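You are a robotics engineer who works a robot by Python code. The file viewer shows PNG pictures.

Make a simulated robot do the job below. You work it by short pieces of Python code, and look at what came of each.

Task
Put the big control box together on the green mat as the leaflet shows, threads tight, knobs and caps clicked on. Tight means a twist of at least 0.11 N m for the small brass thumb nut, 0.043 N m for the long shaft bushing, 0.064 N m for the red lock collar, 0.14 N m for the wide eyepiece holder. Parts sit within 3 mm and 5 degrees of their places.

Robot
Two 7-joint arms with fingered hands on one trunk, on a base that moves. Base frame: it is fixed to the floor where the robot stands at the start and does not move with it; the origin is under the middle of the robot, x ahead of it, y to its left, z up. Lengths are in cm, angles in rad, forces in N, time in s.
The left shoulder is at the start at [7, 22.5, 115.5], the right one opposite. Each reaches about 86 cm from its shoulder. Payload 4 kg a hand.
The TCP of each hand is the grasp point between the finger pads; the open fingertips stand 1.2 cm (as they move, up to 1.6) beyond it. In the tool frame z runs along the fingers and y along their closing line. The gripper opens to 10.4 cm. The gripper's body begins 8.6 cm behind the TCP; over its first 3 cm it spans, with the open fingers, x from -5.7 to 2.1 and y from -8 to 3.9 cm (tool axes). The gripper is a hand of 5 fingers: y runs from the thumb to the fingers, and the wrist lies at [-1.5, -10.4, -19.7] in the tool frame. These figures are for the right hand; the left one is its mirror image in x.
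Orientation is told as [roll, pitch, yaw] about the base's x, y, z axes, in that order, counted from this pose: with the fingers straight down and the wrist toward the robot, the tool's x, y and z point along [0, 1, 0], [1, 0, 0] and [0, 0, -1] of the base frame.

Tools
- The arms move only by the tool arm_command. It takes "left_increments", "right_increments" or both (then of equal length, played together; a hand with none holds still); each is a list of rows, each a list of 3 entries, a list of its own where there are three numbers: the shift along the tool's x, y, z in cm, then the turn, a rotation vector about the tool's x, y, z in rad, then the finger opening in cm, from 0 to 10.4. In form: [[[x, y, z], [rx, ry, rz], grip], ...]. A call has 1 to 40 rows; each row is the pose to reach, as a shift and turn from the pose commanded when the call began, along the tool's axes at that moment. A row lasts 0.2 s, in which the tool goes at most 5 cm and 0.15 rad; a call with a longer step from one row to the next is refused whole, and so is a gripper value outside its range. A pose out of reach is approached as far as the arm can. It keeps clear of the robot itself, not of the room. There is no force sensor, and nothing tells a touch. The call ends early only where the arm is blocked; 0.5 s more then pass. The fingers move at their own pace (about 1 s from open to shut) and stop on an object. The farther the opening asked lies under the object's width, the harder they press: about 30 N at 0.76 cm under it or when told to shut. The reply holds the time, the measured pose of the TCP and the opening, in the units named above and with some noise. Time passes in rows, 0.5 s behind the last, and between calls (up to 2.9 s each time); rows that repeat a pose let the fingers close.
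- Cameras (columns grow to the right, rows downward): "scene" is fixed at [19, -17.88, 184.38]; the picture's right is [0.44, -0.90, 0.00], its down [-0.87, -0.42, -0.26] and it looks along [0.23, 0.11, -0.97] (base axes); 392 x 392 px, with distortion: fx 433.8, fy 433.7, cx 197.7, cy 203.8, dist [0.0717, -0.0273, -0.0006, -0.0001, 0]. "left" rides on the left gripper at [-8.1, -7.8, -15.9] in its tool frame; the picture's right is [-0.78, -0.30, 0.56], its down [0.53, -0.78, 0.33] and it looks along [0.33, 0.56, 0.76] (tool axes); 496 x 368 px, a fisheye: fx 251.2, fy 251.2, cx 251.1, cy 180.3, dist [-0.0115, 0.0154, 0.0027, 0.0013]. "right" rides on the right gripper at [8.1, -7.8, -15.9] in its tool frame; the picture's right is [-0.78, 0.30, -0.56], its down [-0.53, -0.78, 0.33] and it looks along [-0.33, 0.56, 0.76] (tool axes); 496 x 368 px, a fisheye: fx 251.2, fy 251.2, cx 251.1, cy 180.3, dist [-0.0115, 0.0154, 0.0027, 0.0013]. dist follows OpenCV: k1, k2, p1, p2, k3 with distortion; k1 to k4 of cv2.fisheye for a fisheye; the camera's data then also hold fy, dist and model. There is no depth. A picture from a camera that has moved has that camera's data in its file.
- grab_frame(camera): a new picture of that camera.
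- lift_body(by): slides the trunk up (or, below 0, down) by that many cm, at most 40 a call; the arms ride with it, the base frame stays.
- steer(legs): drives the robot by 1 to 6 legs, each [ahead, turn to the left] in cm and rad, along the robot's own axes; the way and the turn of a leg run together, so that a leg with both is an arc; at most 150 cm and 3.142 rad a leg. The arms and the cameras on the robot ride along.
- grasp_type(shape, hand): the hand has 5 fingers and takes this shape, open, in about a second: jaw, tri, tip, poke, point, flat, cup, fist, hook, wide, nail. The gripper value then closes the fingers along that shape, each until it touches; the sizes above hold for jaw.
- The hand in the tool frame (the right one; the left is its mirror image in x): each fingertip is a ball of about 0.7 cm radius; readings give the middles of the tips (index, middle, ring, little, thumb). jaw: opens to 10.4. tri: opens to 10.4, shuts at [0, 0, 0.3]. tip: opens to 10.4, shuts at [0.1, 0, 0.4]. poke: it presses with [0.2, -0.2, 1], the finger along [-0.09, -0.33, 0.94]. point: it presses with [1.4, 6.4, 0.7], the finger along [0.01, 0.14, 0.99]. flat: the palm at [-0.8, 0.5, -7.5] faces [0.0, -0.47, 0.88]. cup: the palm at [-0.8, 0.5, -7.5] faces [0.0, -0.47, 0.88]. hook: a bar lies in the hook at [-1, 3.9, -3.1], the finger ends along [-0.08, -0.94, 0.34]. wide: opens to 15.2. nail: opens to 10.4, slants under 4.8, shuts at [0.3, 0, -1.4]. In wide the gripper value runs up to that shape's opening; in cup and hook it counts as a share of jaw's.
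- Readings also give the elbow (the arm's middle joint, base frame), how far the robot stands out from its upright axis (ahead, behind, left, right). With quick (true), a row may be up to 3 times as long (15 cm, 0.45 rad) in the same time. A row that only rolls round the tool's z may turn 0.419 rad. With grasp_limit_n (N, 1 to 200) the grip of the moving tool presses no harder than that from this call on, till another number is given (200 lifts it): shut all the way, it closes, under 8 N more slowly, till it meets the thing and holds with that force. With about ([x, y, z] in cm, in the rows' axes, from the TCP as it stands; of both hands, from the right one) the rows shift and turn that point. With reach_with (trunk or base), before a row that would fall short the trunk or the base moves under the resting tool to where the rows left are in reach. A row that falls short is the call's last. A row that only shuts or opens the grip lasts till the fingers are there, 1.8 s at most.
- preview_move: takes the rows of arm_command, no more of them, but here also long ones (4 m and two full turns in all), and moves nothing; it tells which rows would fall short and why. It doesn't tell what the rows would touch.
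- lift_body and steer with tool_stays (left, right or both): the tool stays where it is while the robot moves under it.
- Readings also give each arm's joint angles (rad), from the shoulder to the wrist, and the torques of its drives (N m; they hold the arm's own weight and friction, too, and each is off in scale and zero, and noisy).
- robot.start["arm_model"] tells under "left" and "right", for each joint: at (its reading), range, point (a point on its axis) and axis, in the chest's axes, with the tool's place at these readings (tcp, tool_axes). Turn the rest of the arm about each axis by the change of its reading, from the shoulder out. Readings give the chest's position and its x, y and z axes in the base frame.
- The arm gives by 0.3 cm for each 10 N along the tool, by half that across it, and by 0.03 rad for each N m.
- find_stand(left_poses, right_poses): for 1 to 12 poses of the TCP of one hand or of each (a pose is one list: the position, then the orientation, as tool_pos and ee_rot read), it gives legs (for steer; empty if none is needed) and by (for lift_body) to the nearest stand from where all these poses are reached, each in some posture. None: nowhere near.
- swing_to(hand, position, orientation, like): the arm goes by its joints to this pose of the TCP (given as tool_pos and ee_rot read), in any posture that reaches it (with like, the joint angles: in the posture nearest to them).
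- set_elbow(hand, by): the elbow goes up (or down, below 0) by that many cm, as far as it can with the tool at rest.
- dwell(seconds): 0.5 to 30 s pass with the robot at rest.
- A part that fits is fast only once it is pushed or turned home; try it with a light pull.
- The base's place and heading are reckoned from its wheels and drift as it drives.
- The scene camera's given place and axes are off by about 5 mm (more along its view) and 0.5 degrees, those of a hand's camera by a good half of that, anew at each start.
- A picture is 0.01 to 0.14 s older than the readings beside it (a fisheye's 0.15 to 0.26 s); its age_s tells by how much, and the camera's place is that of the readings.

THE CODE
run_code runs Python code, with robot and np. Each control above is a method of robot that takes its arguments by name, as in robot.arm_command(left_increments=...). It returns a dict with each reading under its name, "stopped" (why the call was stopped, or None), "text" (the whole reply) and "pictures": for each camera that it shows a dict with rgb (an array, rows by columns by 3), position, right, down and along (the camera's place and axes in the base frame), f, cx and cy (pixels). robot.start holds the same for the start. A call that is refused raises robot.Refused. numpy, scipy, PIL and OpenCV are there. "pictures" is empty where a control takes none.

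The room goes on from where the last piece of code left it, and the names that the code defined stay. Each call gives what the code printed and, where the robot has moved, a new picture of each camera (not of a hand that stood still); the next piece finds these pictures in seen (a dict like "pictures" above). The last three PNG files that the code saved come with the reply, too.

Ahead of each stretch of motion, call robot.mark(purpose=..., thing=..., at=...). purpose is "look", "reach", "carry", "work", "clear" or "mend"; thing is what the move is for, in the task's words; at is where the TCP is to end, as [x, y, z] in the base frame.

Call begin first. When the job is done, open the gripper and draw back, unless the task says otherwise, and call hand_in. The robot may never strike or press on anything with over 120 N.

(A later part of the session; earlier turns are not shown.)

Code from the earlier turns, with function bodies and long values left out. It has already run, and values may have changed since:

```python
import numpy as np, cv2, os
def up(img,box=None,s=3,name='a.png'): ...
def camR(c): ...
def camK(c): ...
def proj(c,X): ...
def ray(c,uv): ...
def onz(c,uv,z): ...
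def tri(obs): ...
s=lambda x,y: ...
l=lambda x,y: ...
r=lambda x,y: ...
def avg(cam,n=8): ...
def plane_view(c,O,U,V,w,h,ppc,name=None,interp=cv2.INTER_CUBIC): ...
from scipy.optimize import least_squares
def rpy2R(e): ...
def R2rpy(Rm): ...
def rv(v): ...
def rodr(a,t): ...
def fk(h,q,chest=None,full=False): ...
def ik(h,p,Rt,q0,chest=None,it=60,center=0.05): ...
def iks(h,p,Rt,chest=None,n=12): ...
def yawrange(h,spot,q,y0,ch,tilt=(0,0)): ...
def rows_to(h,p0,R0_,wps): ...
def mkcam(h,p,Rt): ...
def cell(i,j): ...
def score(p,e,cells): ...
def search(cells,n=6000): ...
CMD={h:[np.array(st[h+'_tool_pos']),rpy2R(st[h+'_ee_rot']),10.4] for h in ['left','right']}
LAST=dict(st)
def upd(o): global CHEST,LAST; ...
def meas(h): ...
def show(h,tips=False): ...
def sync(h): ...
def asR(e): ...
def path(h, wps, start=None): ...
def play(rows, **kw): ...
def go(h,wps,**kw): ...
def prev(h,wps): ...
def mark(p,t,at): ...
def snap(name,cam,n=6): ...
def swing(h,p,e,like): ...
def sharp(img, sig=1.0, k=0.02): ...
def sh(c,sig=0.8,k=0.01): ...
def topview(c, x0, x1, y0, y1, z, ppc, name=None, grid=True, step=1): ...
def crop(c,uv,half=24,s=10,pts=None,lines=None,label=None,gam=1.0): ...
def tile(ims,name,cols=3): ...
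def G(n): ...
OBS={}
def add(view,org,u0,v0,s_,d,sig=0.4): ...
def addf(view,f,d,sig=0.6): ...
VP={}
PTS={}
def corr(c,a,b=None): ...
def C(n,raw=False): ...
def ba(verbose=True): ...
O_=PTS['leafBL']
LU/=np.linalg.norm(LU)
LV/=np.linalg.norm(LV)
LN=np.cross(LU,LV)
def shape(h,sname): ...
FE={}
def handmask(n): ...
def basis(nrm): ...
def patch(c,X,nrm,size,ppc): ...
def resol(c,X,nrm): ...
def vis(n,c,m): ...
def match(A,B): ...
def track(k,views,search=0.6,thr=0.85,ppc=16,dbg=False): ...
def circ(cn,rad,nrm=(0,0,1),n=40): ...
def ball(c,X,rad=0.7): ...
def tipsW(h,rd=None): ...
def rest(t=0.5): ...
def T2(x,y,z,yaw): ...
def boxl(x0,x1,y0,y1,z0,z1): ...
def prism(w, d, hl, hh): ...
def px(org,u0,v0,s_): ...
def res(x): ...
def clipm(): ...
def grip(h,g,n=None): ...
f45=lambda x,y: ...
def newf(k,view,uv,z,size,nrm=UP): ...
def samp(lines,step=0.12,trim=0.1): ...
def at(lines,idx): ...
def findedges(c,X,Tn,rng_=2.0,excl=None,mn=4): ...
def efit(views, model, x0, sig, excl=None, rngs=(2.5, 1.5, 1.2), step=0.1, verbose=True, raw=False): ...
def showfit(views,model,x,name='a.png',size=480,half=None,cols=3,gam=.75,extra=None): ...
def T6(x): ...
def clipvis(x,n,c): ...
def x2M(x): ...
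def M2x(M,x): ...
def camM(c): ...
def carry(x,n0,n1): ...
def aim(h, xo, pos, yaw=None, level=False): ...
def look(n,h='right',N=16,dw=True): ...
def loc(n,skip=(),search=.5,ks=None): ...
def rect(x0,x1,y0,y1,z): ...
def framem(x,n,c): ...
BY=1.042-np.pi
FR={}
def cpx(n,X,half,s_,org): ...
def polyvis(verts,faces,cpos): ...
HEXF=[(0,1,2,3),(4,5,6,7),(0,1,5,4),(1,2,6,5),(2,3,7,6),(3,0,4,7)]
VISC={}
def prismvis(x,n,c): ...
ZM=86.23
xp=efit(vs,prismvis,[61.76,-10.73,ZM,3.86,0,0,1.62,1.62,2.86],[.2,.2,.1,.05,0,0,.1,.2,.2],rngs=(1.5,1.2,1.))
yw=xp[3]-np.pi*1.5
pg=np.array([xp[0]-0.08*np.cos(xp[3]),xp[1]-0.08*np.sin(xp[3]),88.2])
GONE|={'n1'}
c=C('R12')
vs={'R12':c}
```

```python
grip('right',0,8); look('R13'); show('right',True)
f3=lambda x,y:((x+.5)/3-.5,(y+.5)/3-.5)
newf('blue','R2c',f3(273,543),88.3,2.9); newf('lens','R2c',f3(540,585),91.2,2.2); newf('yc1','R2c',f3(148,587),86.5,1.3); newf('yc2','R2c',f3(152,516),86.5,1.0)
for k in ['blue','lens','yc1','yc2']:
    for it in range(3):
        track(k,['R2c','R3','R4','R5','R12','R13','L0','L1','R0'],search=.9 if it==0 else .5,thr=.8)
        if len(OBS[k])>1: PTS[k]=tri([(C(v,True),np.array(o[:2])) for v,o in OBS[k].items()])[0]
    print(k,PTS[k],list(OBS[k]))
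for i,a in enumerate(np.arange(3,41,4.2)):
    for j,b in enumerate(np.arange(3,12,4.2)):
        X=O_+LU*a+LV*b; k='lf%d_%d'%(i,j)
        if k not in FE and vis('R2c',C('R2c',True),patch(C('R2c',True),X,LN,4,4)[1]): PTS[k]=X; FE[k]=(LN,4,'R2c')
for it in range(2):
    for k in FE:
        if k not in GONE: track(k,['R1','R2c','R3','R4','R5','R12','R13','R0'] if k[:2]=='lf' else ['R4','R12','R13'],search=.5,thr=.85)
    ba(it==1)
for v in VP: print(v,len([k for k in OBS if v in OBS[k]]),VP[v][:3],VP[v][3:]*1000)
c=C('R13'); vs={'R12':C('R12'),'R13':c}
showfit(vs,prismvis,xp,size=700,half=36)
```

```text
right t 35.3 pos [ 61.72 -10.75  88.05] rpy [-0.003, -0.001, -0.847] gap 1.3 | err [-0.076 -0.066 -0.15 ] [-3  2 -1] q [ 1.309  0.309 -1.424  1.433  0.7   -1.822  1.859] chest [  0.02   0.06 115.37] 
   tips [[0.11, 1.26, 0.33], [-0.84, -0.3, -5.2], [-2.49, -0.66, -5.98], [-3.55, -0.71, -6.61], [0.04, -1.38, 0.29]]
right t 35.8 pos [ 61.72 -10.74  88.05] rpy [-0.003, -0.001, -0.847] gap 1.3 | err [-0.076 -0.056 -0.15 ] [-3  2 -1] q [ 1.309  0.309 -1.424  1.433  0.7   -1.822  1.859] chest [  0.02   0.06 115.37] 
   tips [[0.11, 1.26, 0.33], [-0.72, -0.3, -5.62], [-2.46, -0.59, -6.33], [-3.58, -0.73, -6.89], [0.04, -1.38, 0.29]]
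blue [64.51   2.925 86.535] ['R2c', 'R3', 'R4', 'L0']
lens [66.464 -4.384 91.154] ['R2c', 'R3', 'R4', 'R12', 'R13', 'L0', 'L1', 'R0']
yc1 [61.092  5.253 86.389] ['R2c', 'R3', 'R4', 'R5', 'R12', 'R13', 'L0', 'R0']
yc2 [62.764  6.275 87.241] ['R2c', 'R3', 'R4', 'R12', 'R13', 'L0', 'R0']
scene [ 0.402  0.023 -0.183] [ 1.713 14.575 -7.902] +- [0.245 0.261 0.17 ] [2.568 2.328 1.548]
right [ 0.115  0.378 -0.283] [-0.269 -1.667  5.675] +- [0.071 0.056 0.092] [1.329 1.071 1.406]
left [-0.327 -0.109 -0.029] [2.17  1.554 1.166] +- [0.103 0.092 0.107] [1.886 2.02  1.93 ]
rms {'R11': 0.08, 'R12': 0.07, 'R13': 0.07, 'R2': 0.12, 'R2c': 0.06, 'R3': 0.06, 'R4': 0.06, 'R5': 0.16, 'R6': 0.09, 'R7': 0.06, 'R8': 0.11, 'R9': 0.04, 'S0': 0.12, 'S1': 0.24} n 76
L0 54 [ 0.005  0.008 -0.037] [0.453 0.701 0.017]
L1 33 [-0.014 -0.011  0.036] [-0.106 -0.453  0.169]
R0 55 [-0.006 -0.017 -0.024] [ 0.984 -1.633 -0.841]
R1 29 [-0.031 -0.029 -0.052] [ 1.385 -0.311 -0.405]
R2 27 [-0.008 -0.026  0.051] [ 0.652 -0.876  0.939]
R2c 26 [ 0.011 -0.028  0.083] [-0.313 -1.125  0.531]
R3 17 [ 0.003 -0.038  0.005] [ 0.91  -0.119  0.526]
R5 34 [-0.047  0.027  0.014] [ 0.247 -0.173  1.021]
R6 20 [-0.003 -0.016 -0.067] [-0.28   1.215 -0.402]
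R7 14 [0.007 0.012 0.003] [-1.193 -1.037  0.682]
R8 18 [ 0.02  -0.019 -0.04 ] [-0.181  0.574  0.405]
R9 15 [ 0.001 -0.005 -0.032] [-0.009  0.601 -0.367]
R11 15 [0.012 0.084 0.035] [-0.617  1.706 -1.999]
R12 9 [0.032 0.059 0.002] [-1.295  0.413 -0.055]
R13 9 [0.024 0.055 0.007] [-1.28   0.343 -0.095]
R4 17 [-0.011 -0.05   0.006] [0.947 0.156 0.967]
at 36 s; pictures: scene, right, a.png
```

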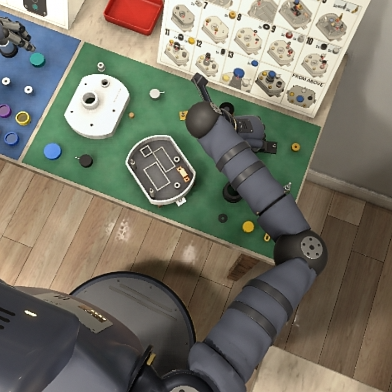

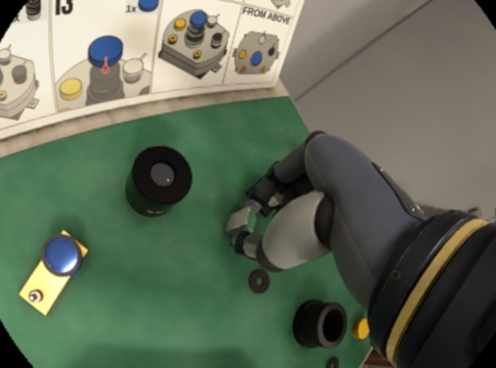

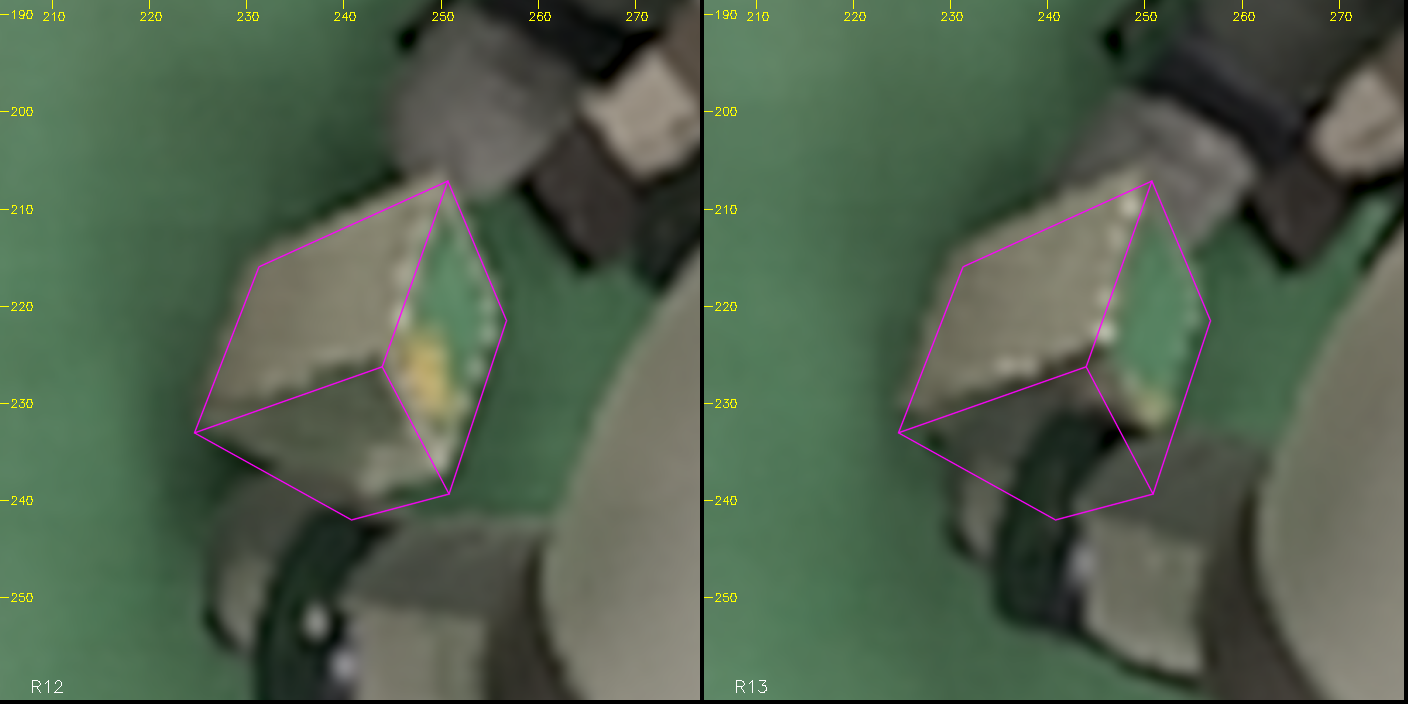

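```python
for k in ['blue','yc2']: OBS.pop(k); FE.pop(k); PTS.pop(k)
ba()
vs={n:C(n) for n in ['R2c','R3','R6','R9','R11']}
xp=efit(vs,prismvis,xp,[.2,.2,.1,.05,0,0,.1,.2,.2],rngs=(1.5,1.2,1.))
th12=[[224,240],[236,235],[262,240],[262,275],[224,262]]; th13=[[226,233],[236,228],[244,228],[250,233],[262,232],[262,275],[224,262]]
vs={'R12':C('R12')}; x12=efit(vs,prismvis,xp,[.2,.2,0,.05,0,0,0,0,0],{'R12':[th12]})
showfit(vs,prismvis,x12,'a.png',size=600,half=30)
vs={'R13':C('R13')}; x13=efit(vs,prismvis,x12,[.2,.2,0,.05,.02,.02,0,0,0],{'R13':[th13]})
showfit(vs,prismvis,x13,'b.png',size=600,half=30)
```

```text
scene [ 0.419  0.018 -0.193] [ 1.64  14.423 -7.991] +- [0.246 0.261 0.17 ] [2.57  2.328 1.55 ]
right [ 0.109  0.388 -0.276] [ 0.03  -1.731  5.592] +- [0.071 0.056 0.092] [1.334 1.072 1.407]
left [-0.318 -0.115 -0.027] [2.005 1.32  1.244] +- [0.103 0.092 0.107] [1.886 2.03  1.932]
rms {'R11': 0.08, 'R12': 0.07, 'R13': 0.07, 'R2': 0.12, 'R2c': 0.04, 'R3': 0.03, 'R4': 0.04, 'R5': 0.16, 'R6': 0.09, 'R7': 0.06, 'R8': 0.11, 'R9': 0.04, 'S0': 0.12, 'S1': 0.24} n 74
fit [ 61.828 -10.824  86.182   3.864   0.      0.      1.65    1.51    2.95 ] 
  sd [0.004 0.004 0.014 0.003 0.    0.    0.005 0.016 0.016] rms 0.47 n 723
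fit [ 61.844 -10.784  86.182   3.846   0.      0.      1.65    1.51    2.95 ] 
  sd [0.006 0.007 0.    0.007 0.    0.    0.    0.    0.   ] rms 0.51 n 133
fit [ 61.922 -10.809  86.182   3.916  -0.033   0.034   1.65    1.51    2.95 ] 
  sd [0.011 0.016 0.    0.008 0.007 0.005 0.    0.    0.   ] rms 0.52 n 127
at 36 s; pictures: a.png, b.png
```

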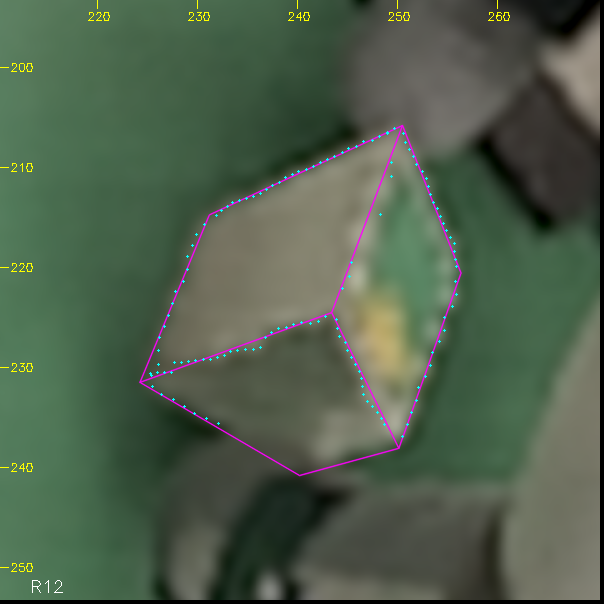

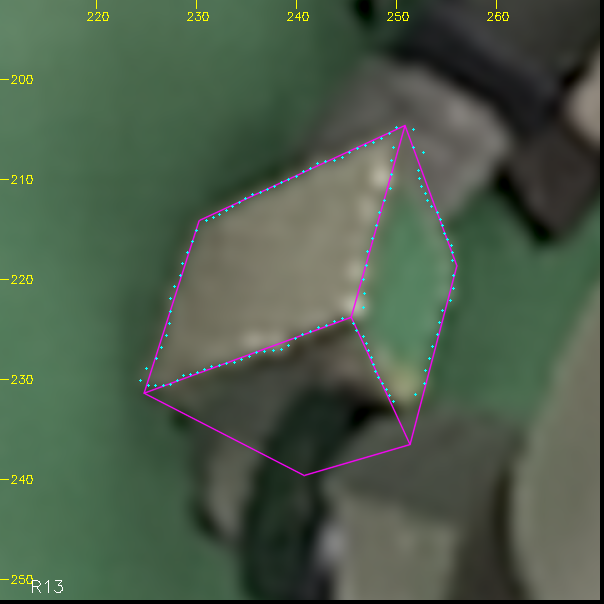

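```python
def refit_frames(views,ks='qyb'):
    vs={n:C(n) for n in views}
    for k in ks: FR[k]=efit(vs,framem,FR[k],[.2,.2,.2,.03,0,0,.15,.15,.05],rngs=(1.5,1.,1.),step=.2)
refit_frames(['R5','R6','R9','R11'])
BYAW=-2.098
p,Rm=aim('right',x13,[FR['q'][0],FR['q'][1],90.6],BYAW)
mark('carry','prism',p-[0,0,2.2]); p0=CMD['right'][0].copy()
wp=[(p0+[0,0,2],None,None,1),(p0+[-1,1,6],None,None,2),([p[0],p[1],94.3],Rm,None,3),(p,Rm,None,1)]
if prev('right',wp): go('right',wp)
look('R14'); loc('R14')
x14=carry(x13,'R13','R14'); print(x14); VISC['prism','R14']=VISC['prism','R13']
vs={'R14':C('R14')}; x14=efit(vs,prismvis,x14,[.2,.2,0.02,.05,.04,.04,0,0,0],{'R14':[th13]})
def drop(x,z): y=np.array(x); y[2]=z; y[4:6]=0; return y
showfit(vs,prismvis,x14,'b.png',size=900,half=40,extra=[(e,2) for e in framem(FR['q'],0,0)]+[(T6(drop(x14,FR['q'][2]))(e),3) for e in rect(-.8,.8,-.8,.8,0)])
```

```text
fit [49.333  8.347 88.744 -2.094  0.     0.     0.835  0.821  0.319] 
  sd [0.013 0.016 0.024 0.006 0.    0.    0.007 0.006 0.007] rms 0.4 n 279
fit [49.43   3.769 88.418 -2.101  0.     0.     2.729  1.141  0.306] 
  sd [0.007 0.007 0.013 0.001 0.    0.    0.005 0.003 0.004] rms 0.35 n 631
fit [45.023  3.328 88.48  -2.102  0.     0.     2.824  1.536  0.312] 
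  sd [0.004 0.006 0.012 0.001 0.    0.    0.004 0.003 0.003] rms 0.26 n 711
preview right every row is in reach
right t 39.3 pos [49.33  8.61 92.58] rpy [0.0, -0.002, -0.578] gap 1.27 | err [ 0.151  0.177 -0.038] [-1 -2 -1] q [ 1.585 -0.079 -1.682  1.562  1.061 -1.845  2.173] chest [  0.01   0.09 115.35] 
R14 feats 19 view corr [ 0.067 -0.035  0.05 ] [1.023 1.719 1.05 ] rms 0.13
[49.362  8.355 90.621 -2.1   -0.032  0.035  1.65   1.51   2.95 ]
fit [49.379  8.482 90.617 -2.142 -0.023  0.03   1.65   1.51   2.95 ] 
  sd [0.015 0.021 0.02  0.008 0.008 0.005 0.    0.    0.   ] rms 0.5 n 118
at 40 s; pictures: scene, right, b.png
```

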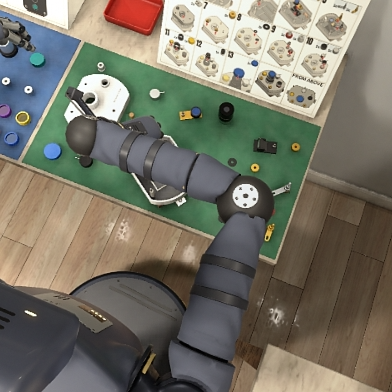

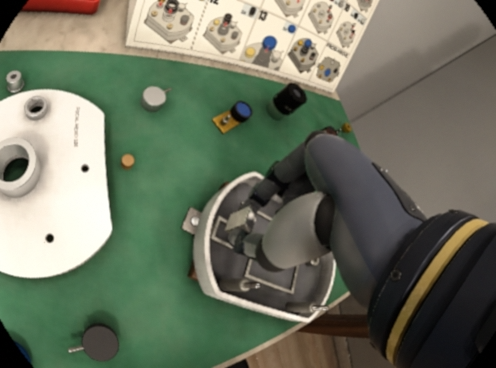

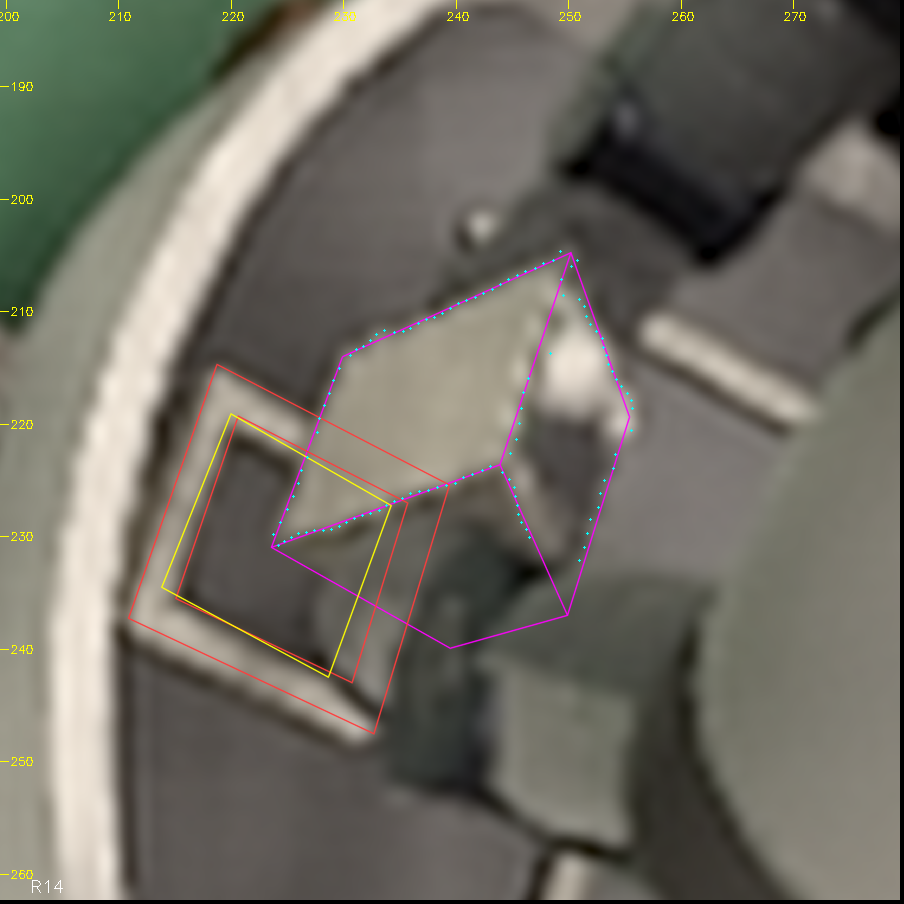

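```python
ex14=[[228,212],[250,200],[262,215],[262,260],[233,250],[228,238],[222,231]]
vs={n:C(n) for n in ['R5','R6','R9','R11','R14']}
FR['q']=efit(vs,framem,FR['q'],[.2,.2,.2,.03,0,0,.15,.15,.05],{'R14':[ex14]},rngs=(1.5,1.,1.),step=.1)
x14=efit({'R14':C('R14')},prismvis,x14,[.2,.2,0.02,.05,.04,.04,0,0,0],{'R14':[th13]})
p,Rm=aim('right',x14,[FR['q'][0],FR['q'][1],89.0],BYAW,level=True)
go('right',[(p,Rm,None,.6)]); look('R15'); loc('R15')
x15=carry(x14,'R14','R15'); print(x15); VISC['prism','R15']=VISC['prism','R13']
vs={n:C(n) for n in ['R5','R6','R9','R11','R14','R15']}
FR['q']=efit(vs,framem,FR['q'],[.2,.2,.2,.03,0,0,.15,.15,.05],{'R14':[ex14],'R15':[ex14]},rngs=(1.5,1.,1.),step=.1)
vs={'R15':C('R15')}; x15=efit(vs,prismvis,x15,[.2,.2,0.02,.05,.04,.04,0,0,0],{'R15':[th13]})
showfit(vs,prismvis,x15,'b.png',size=900,half=30,extra=[(e,2) for e in framem(FR['q'],0,0)]+[(T6(drop(x15,FR['q'][2]))(e),3) for e in rect(-.8,.8,-.8,.8,0)])
```

```text
fit [49.338  8.399 88.734 -2.095  0.     0.     0.835  0.825  0.317] 
  sd [0.005 0.005 0.009 0.004 0.    0.    0.005 0.004 0.005] rms 0.47 n 638
fit [49.382  8.477 90.614 -2.143 -0.022  0.029  1.65   1.51   2.95 ] 
  sd [0.015 0.021 0.02  0.008 0.008 0.005 0.    0.    0.   ] rms 0.47 n 117
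right t 40.7 pos [49.33  8.44 91.  ] rpy [-0.03, -0.019, -0.53] gap 1.27 | err [ 0.201  0.023 -0.003] [0 3 1] q [ 1.569 -0.089 -1.717  1.555  1.035 -1.827  2.135] chest [  0.03   0.07 115.35] 
R15 feats 18 view corr [ 0.011  0.006 -0.025] [-0.37   1.148  1.465] rms 0.09
[49.348  8.379 89.021 -2.097 -0.004 -0.002  1.65   1.51   2.95 ]
fit [49.351  8.407 88.73  -2.095  0.     0.     0.833  0.825  0.321] 
  sd [0.005 0.005 0.008 0.004 0.    0.    0.005 0.004 0.005] rms 0.48 n 668
fit [49.371  8.356 89.019 -2.09  -0.    -0.006  1.65   1.51   2.95 ] 
  sd [0.017 0.022 0.02  0.008 0.008 0.005 0.    0.    0.   ] rms 0.54 n 114
at 41 s; pictures: scene, right, b.png
```

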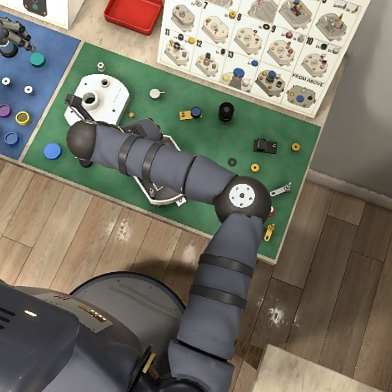

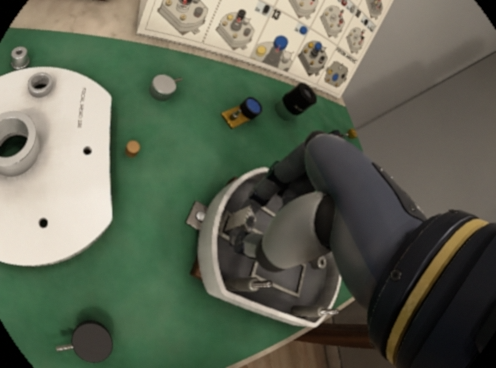

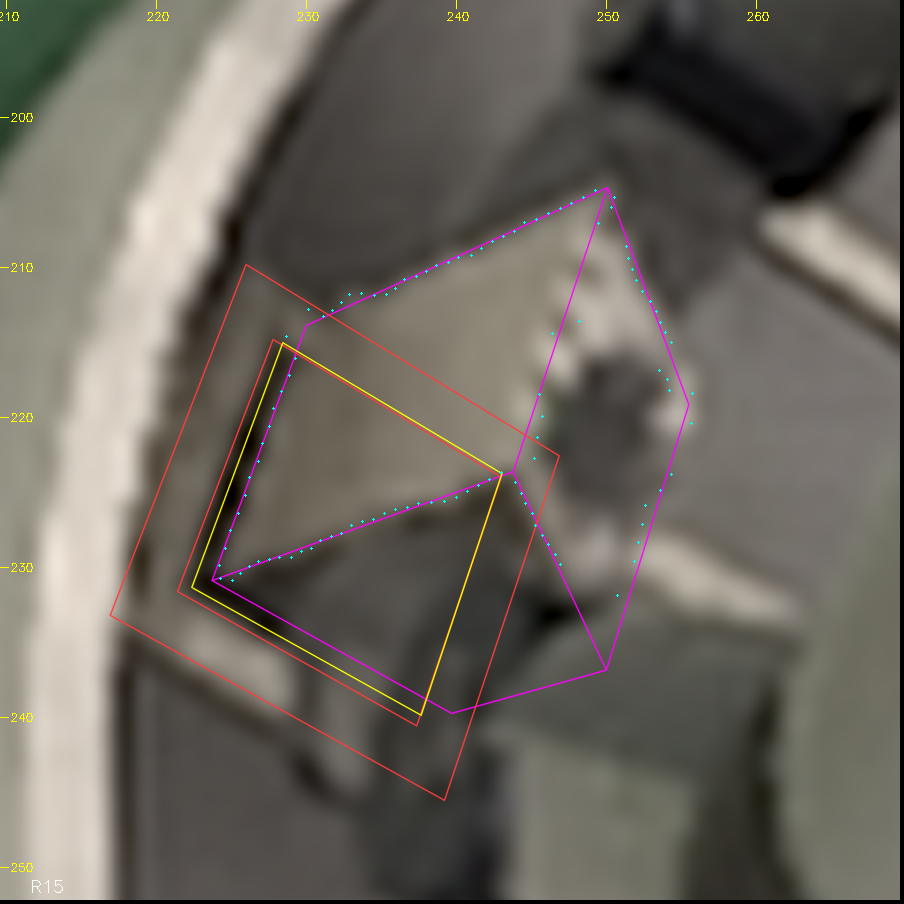

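```python
p,Rm=aim('right',x15,[FR['q'][0],FR['q'][1]-.01,88.9],BYAW)
tq0=np.array(LAST['right_joint torques'])
go('right',[(p,Rm,None,.3),(p-[0,0,.9],None,None,.25)]); look('R16'); loc('R16'); show('right'); print(np.array(LAST['right_joint torques'])-tq0)
x16=carry(x15,'R15','R16'); print(x16); VISC['prism','R16']=VISC['prism','R13']
vs={'R16':C('R16')}; x16=efit(vs,prismvis,x16,[.03,.03,0.3,.05,.04,.04,0,0,0],{'R16':[th13,[[215,205],[233,205],[229,235],[215,235]]]})
showfit(vs,prismvis,x16,'b.png',size=900,half=30,extra=[(e,2) for e in framem(FR['q'],0,0)])
```

```text
right t 42.5 pos [49.36  8.47 90.38] rpy [-0.027, -0.018, -0.54] gap 1.34 | err [0.251 0.01  0.396] [ 3  2 -1] q [ 1.525 -0.089 -1.695  1.546  0.991 -1.85   2.128] chest [ -0.01   0.06 115.37] 
R16 feats 16 view corr [-0.047 -0.01   0.06 ] [ 0.107 -1.364  1.257] rms 0.1
right t 43.0 pos [49.35  8.47 90.37] rpy [-0.027, -0.018, -0.54] gap 1.35 | err [0.241 0.01  0.386] [ 3  2 -1] q [ 1.525 -0.089 -1.695  1.546  0.991 -1.85   2.128] chest [ -0.02   0.07 115.36] 
[-3.93 -0.75 -2.23  0.78  0.94  0.52 -0.13]
[49.345  8.395 88.379 -2.1   -0.001 -0.004  1.65   1.51   2.95 ]
fit [49.308  8.385 88.24  -2.103 -0.095 -0.016  1.65   1.51   2.95 ] 
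  sd [0.021 0.028 0.047 0.011 0.013 0.01  0.    0.    0.   ] rms 0.73 n 79
at 43 s; pictures: scene, right, b.png
```

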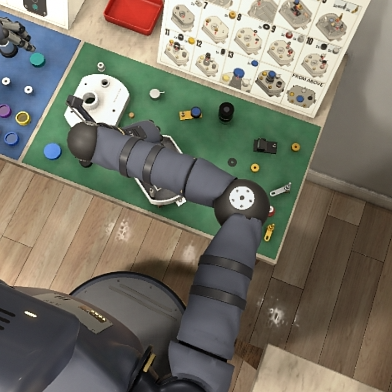

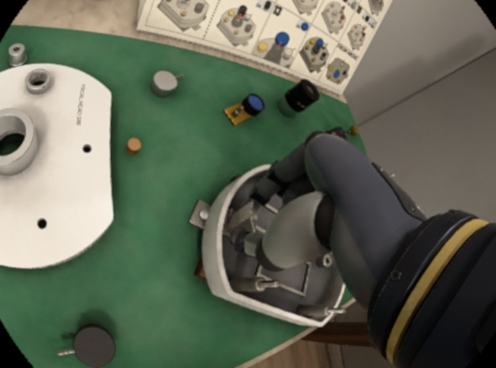

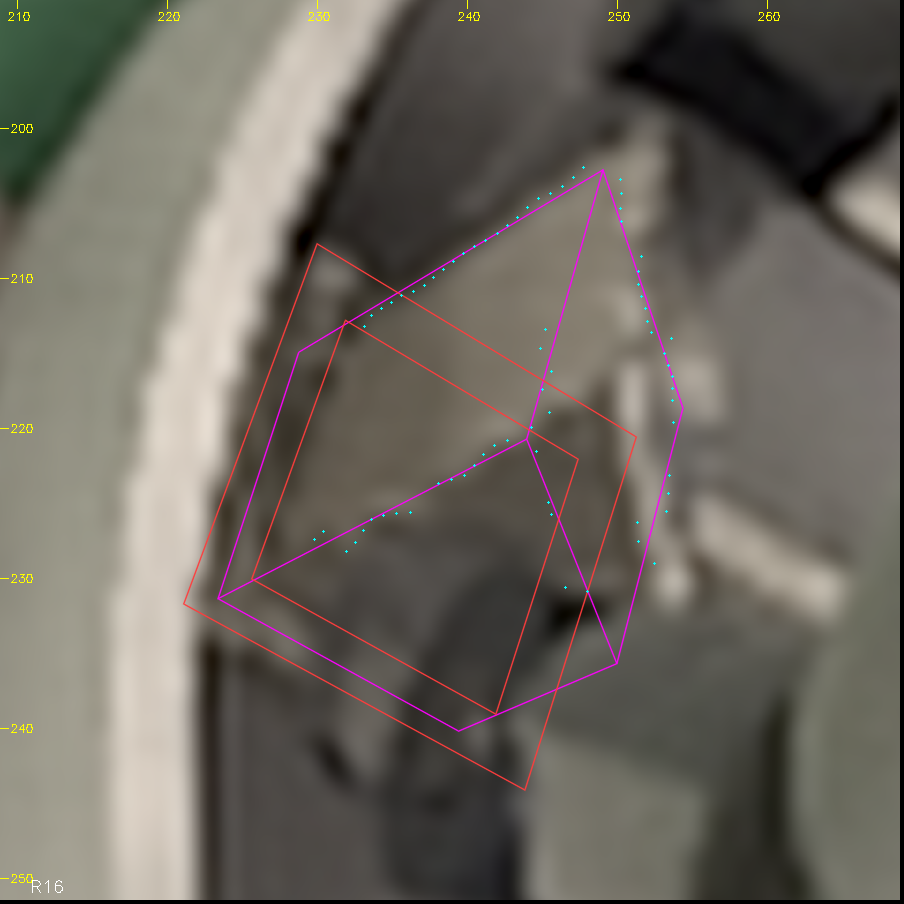

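```python
def enh(im,lo=None,hi=None):
    a=im.astype(np.float32); lo=np.percentile(a,1) if lo is None else lo; hi=np.percentile(a,93) if hi is None else hi
    return (np.clip((a-lo)/(hi-lo),0,1)*255).astype(np.uint8)
snap('R16b','right',48); VP['R16b']=VP['R16']
tile([enh(crop(C(n),(240,222),30,12,label=n),20,170) for n in ['R15','R16b']],'a.png')
snap('L3','left',32); snap('S3','scene',16)
tile([crop(C('L3'),proj(C('L3'),[49.3,8.4,90]),30,12),crop(C('L1'),proj(C('L1'),[49.3,8.4,90]),30,12)],'b.png')
show('right',True)
```

```text
right t 43.0 pos [49.35  8.47 90.37] rpy [-0.027, -0.018, -0.54] gap 1.35 | err [0.241 0.01  0.386] [ 3  2 -1] q [ 1.525 -0.089 -1.695  1.546  0.991 -1.85   2.128] chest [ -0.02   0.07 115.36] 
   tips [[0.1, 1.29, 0.38], [-0.76, -0.21, -5.93], [-2.46, -0.42, -6.58], [-3.66, -0.55, -7.07], [0.08, -1.31, 0.25]]
at 43 s; pictures: a.png, b.png
```

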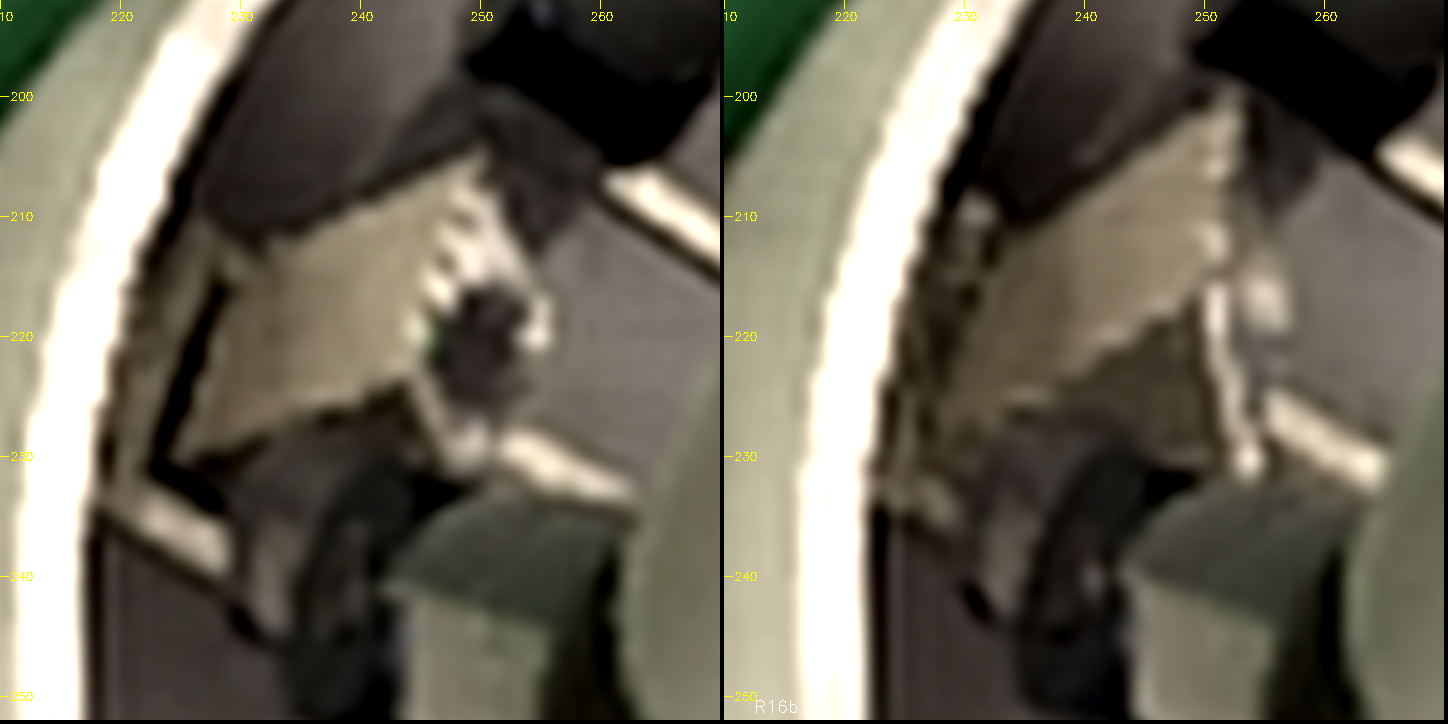

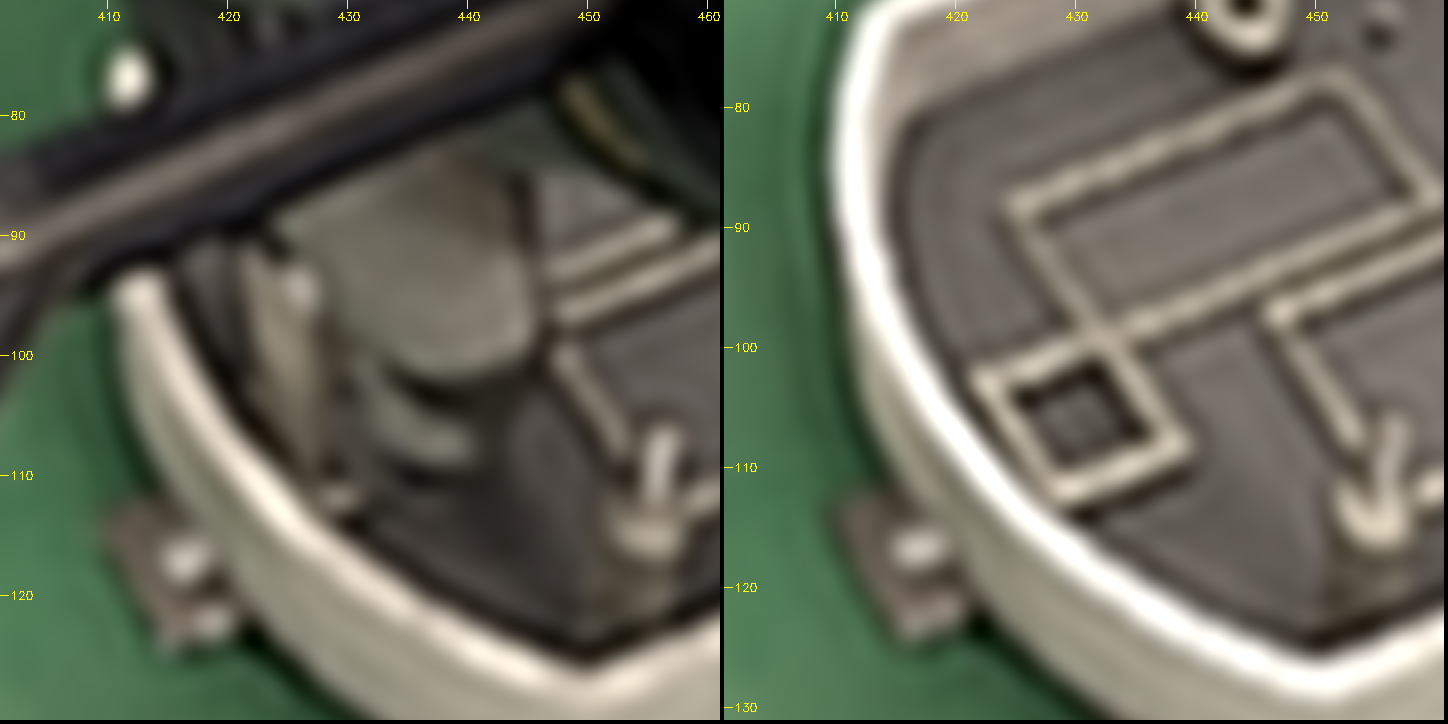

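```python
def pfit(c,Q,uvs,x0,sig,ps=0.5):
    x0=np.array(x0,float); sig=np.array(sig,float); fr=sig>0
    def res(z):
        x=x0.copy(); x[fr]=z; return np.r_[((proj(c,T6(x)(Q))-np.array(uvs))/ps).ravel(),(z-x0[fr])/sig[fr]]
    s_=least_squares(res,x0[fr]); x=x0.copy(); x[fr]=s_.x; print('pfit',x,s_.fun[:2*len(Q)]*ps); return x
_,t,b=prism(1.62,1.62,1.51,2.95)
c=C('R16b'); print(proj(c,T6(carry(x15,'R15','R16'))(np.vstack([t,b]))))
f=px((724,0),210,192,12)
x16=pfit(c,np.array([t[3],t[0],t[1],b[0]]),[f(1235,88),f(1207,287),f(1253,478),f(925,460)],carry(x15,'R15','R16'),[.2,.2,.4,.2,.2,.2,0,0,0])
vs={'R16b':c}; VISC['prism','R16b']=VISC['prism','R13']
x16=efit(vs,prismvis,x16,[.1,.1,0.2,.1,.1,.1,0,0,0],{'R16b':[th13,[[215,205],[233,205],[229,235],[215,235]]]},rngs=(1.2,1,1))
showfit(vs,prismvis,x16,'b.png',size=900,half=30,extra=[(e,2) for e in framem(FR['q'],0,0)],gam=.6)
print(T6(x16)(b)); Mq=np.linalg.inv(x2M(FR['q'])); print((Mq[:3,:3]@T6(x16)(b).T).T+Mq[:3,3])
```

```text
[[243.946 223.491]
 [249.84  236.551]
 [255.249 219.185]
 [250.109 204.92 ]
 [223.866 230.749]
 [239.528 239.449]
 [244.986 222.985]
 [230.031 214.07 ]]
pfit [49.368  8.313 88.453 -2.052 -0.219  0.038  1.65   1.51   2.95 ] [-0.113 -0.203  0.058  0.087 -0.012  0.239  0.032 -0.111]
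fit [49.279  8.331 88.51  -2.088 -0.204  0.008  1.65   1.51   2.95 ] 
  sd [0.034 0.079 0.095 0.009 0.011 0.007 0.    0.    0.   ] rms 0.56 n 103
[[48.99   9.426 88.68 ]
 [48.188  8.019 88.667]
 [49.567  7.235 88.339]
 [50.37   8.642 88.352]]
[[-0.702 -0.822 -0.05 ]
 [ 0.918 -0.812 -0.063]
 [ 0.906  0.774 -0.392]
 [-0.714  0.764 -0.378]]
at 43 s; pictures: b.png
```

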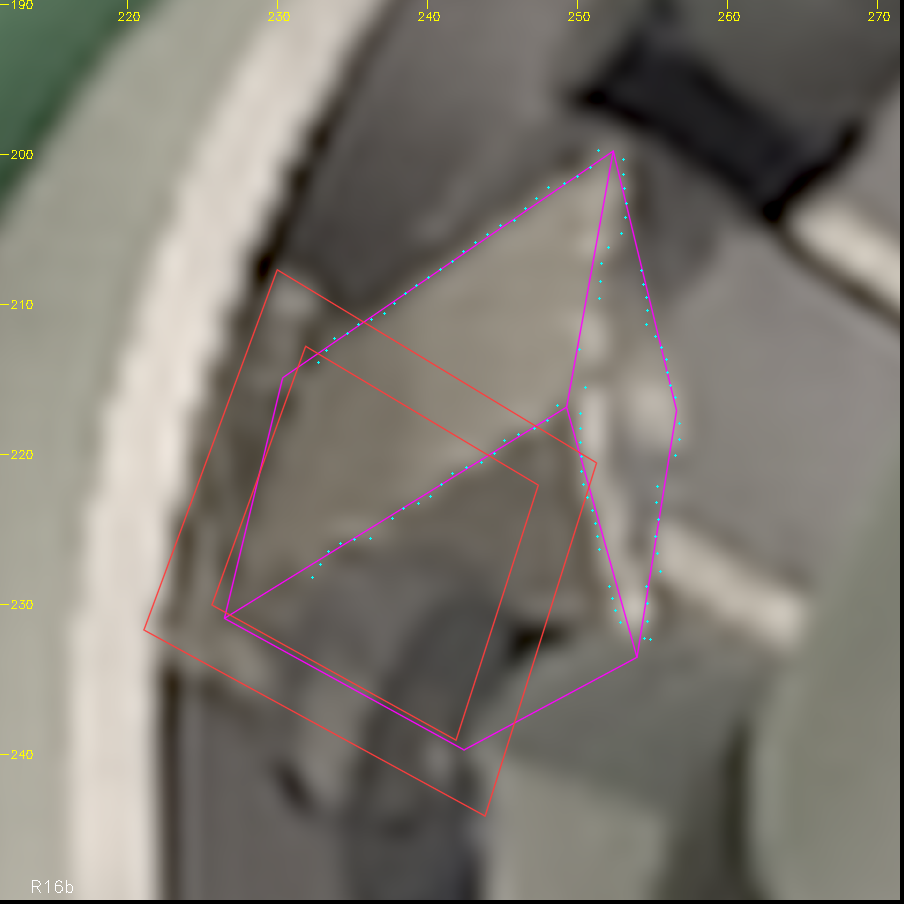

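```python
mark('mend','prism',CMD['right'][0]+[0,0,1.1])
go('right',[(CMD['right'][0]+[0,0,1.1],None,None,.4)]); look('R17',N=32); loc('R17')
c=C('R17'); tile([enh(crop(c,(240,222),30,12),20,170)],'a.png')
x17=carry(x16,'R16b','R17'); print(x17); VISC['prism','R17']=VISC['prism','R13']
vs={'R17':c}; x17=efit(vs,prismvis,x17,[.2,.2,0.1,.1,.1,.1,0,0,0],{'R17':[th13]},rngs=(3,2,1.2,1))
showfit(vs,prismvis,x17,'b.png',size=720,half=30,extra=[(e,2) for e in framem(FR['q'],0,0)],gam=.6)
```

```text
right t 43.9 pos [49.2   8.35 91.04] rpy [-0.031, -0.018, -0.538] gap 1.23 | err [ 0.091 -0.11  -0.044] [0 4 1] q [ 1.538 -0.087 -1.681  1.553  1.002 -1.864  2.122] chest [  0.03   0.1  115.36] 
R17 feats 18 view corr [-0.083  0.005  0.084] [-1.276 -2.417  0.162] rms 0.09
[49.198  8.332 89.362 -2.087 -0.205  0.007  1.65   1.51   2.95 ]
fit [49.136  8.517 89.336 -2.099 -0.197  0.043  1.65   1.51   2.95 ] 
  sd [0.026 0.056 0.074 0.008 0.011 0.005 0.    0.    0.   ] rms 0.48 n 110
at 44 s; pictures: scene, right, a.png, b.png
```

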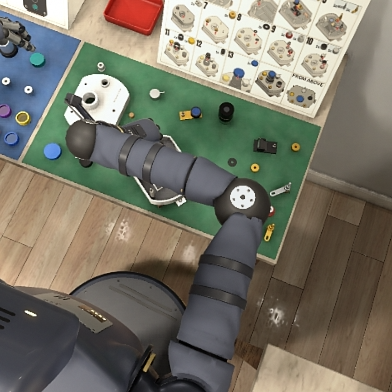

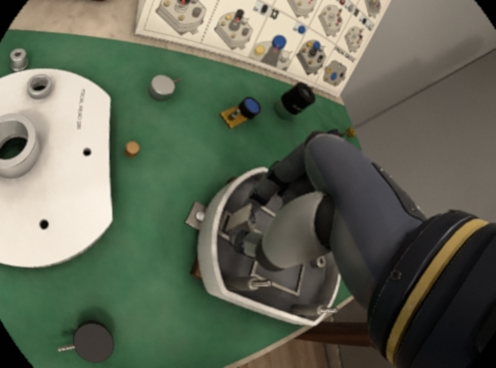

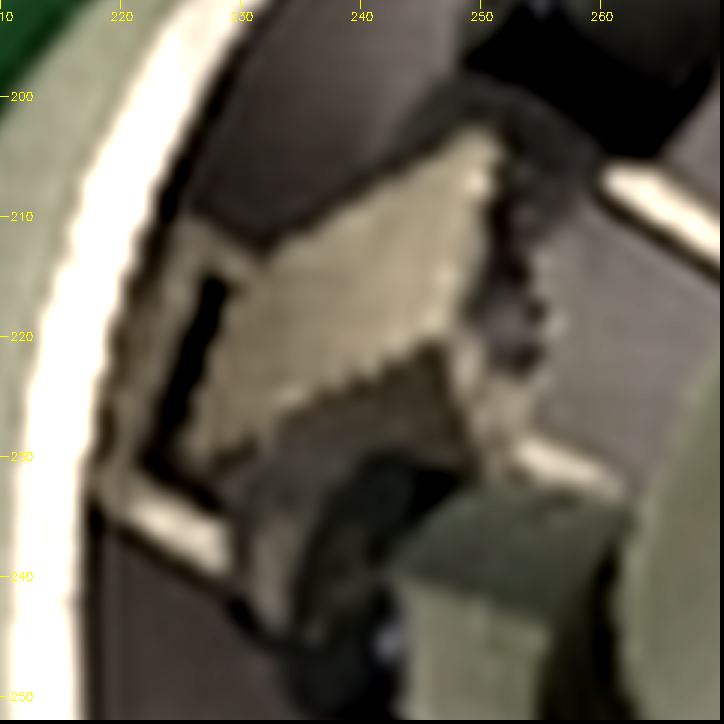

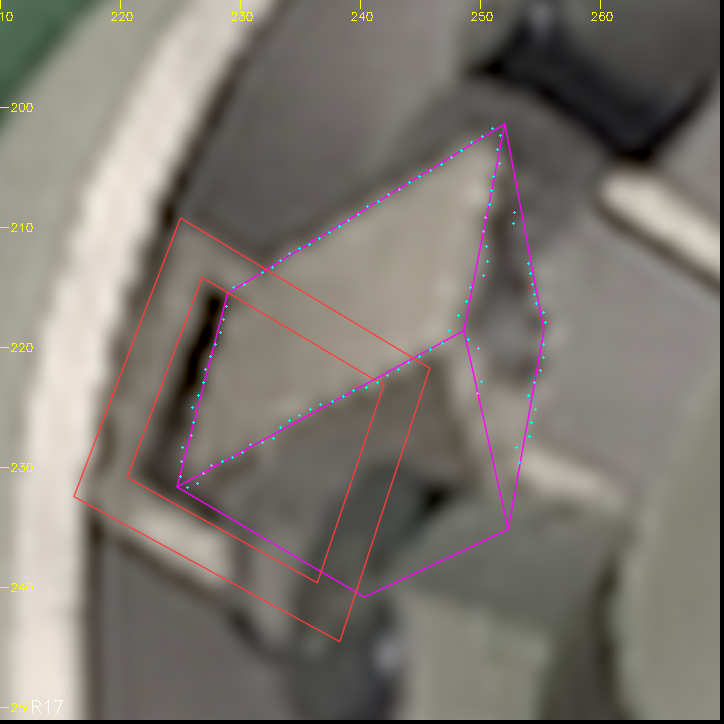

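```python
print(VISC['prism','R13'])
def prismvis2(x,n,c):
    _,t,b=prism(x[6],x[6],x[7],x[8]); v=T6(x)(np.vstack([t,b]))
    return [v[list(e)] for e in [(0,4),(3,7),(4,7),(2,3),(0,1),(1,2)]]
for n,x0 in [('R15',x15),('R17',x17)]:
    ims=[]
    for roll in ([None] if n=='R15' else [None,-.1,-.15]):
        xx=x0.copy(); sg=[.2,.2,0.1,.1,.1,.1,0,0,0]
        if roll is not None: xx[4]=roll; sg[4]=0
        xx=efit({n:C(n)},prismvis2,xx,sg,{n:[th13]},rngs=(2,1.2,1))
        ims.append(enh(crop(C(n),(240,220),24,11,lines=prismvis2(xx,0,0),label=str(roll)),20,170))
    tile(ims,n+'.png')
```

```text
[(0, 1), (0, 3), (0, 4), (1, 2), (1, 5), (2, 3), (3, 7), (4, 5), (4, 7)]
fit [49.372  8.317 88.974 -2.083 -0.002 -0.009  1.65   1.51   2.95 ] 
  sd [0.026 0.055 0.074 0.009 0.008 0.006 0.    0.    0.   ] rms 0.48 n 107
fit [49.138  8.504 89.353 -2.099 -0.142  0.001  1.65   1.51   2.95 ] 
  sd [0.026 0.054 0.072 0.007 0.009 0.006 0.    0.    0.   ] rms 0.43 n 115
fit [49.218  8.433 89.316 -2.086 -0.1    0.001  1.65   1.51   2.95 ] 
  sd [0.021 0.053 0.073 0.008 0.    0.007 0.    0.    0.   ] rms 0.57 n 112
fit [49.128  8.517 89.355 -2.102 -0.15   0.004  1.65   1.51   2.95 ] 
  sd [0.02  0.052 0.072 0.007 0.    0.006 0.    0.    0.   ] rms 0.42 n 113
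at 44 s; pictures: R15.png, R17.png
```

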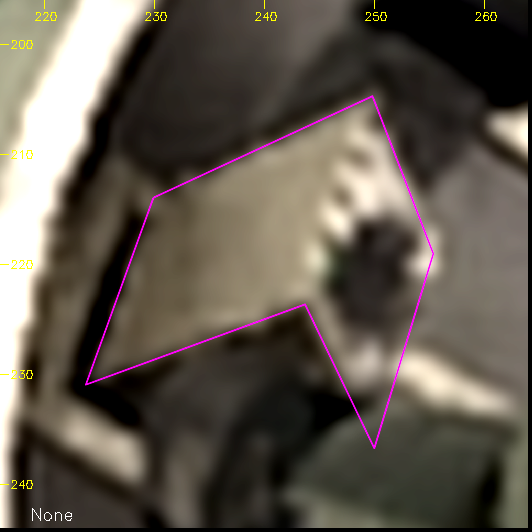

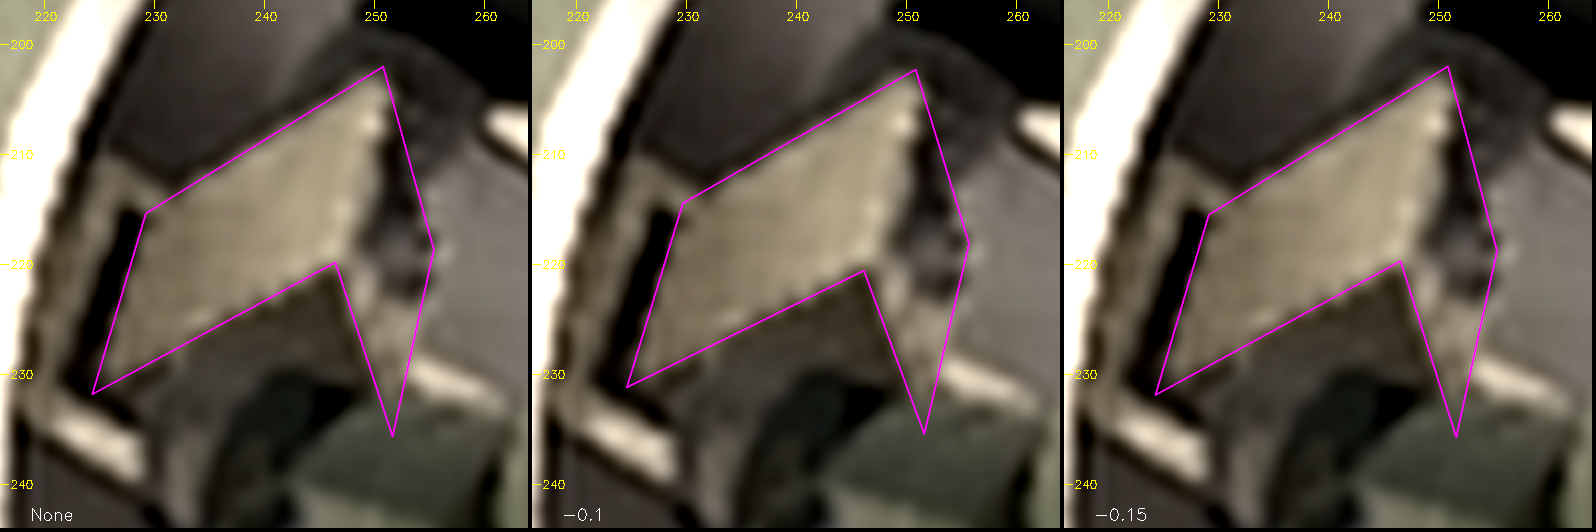

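```python
x15=efit({'R15':C('R15')},prismvis2,x15,[.2,.2,0.0,.1,.1,.1,0,0,0],{'R15':[th13]},rngs=(2,1.2,1))
pin_c=np.linalg.inv(camM(C('R15',True)))@np.r_[T6(x15)([0,0,1.63]),1]
pw=(camM(C('R17',True))@pin_c)[:3]; print('pinch',pw)
for z in [89.1,89.2,89.3,89.4]:
    xx=x17.copy(); xx[2]=z; xx[:2]=np.array([49.138,8.504])+(z-89.353)*np.array([-.15,.6]); xx[4:6]=[-.14,0]
    xx=efit({'R17':C('R17')},prismvis2,xx,[.2,.2,0,.1,.1,.1,0,0,0],{'R17':[th13]},rngs=(2,1.2,1),verbose=False)
    print(xx[:6],'pinch in prism frame',(np.linalg.inv(x2M(xx))@np.r_[pw,1])[:3])
```

```text
fit [49.361  8.347 89.019 -2.087 -0.002 -0.01   1.65   1.51   2.95 ] 
  sd [0.017 0.017 0.    0.008 0.008 0.006 0.    0.    0.   ] rms 0.48 n 107
pinch [49.275  8.405 90.845]
[49.213  8.327 89.1   -2.094 -0.138  0.01 ] pinch in prism frame [-0.116 -0.226  1.73 ]
[49.181  8.398 89.2   -2.094 -0.143  0.007] pinch in prism frame [-0.064 -0.157  1.639]
[49.159  8.466 89.3   -2.096 -0.141  0.004] pinch in prism frame [-0.012 -0.088  1.548]
[49.126  8.542 89.4   -2.099 -0.144  0.002] pinch in prism frame [ 0.039 -0.012  1.459]
at 44 s; pictures: none, as the robot has not moved
```

```python
x17=np.r_[49.136,8.52,89.37,-2.098,-.143,.003,x17[6:]]
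BX=np.array([np.cos(BYAW),np.sin(BYAW),0]); BYv=np.array([-np.sin(BYAW),np.cos(BYAW),0])
xa=x17.copy(); xa[4]+=0.02
tg=np.array([FR['q'][0],FR['q'][1],88.92])+0.06*BYv
p,Rm=aim('right',xa,tg,BYAW,level=True)
mark('carry','prism',p-[0,0,.7])
go('right',[(p+[0,0,.2],Rm,None,.4,.06),(p,Rm,None,.3)]); look('R18',N=32); loc('R18')
x18=carry(x17,'R17','R18'); print(x18,tg)
vs={'R18':C('R18')}; x18=efit(vs,prismvis2,x18,[.2,.2,0,.1,.1,.1,0,0,0],{'R18':[th13]},rngs=(1.5,1.2,1))
def inseat(x,k): return (np.linalg.inv(x2M(FR[k]))@np.r_[x[:3],1])[:3]
print(inseat(x18,'q'))
c=C('R18'); tile([enh(crop(c,(238,222),26,14),20,170),enh(crop(c,(238,222),26,14,lines=prismvis2(x18,0,0)+[(e,2) for e in framem(FR['q'],0,0)]),20,170)],'a.png')
```

```text
right t 45.6 pos [49.35  8.46 90.62] rpy [-0.027, -0.142, -0.54] gap 1.23 | err [ 0.154  0.033 -0.002] [ 4  1 -1] q [ 1.541 -0.133 -1.747  1.562  0.93  -1.908  2.178] chest [  0.04   0.1  115.36] 
R18 feats 23 view corr [-0.005 -0.013 -0.005] [ 0.367 -0.729 -0.235] rms 0.09
[49.408  8.395 88.822 -2.098 -0.019  0.003  1.65   1.51   2.95 ] [49.403  8.377 88.92 ]
fit [49.428  8.36  88.822 -2.101 -0.015  0.004  1.65   1.51   2.95 ] 
  sd [0.017 0.021 0.    0.008 0.01  0.007 0.    0.    0.   ] rms 0.56 n 112
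[0.002 0.09  0.092]
at 46 s; pictures: scene, right, a.png
```

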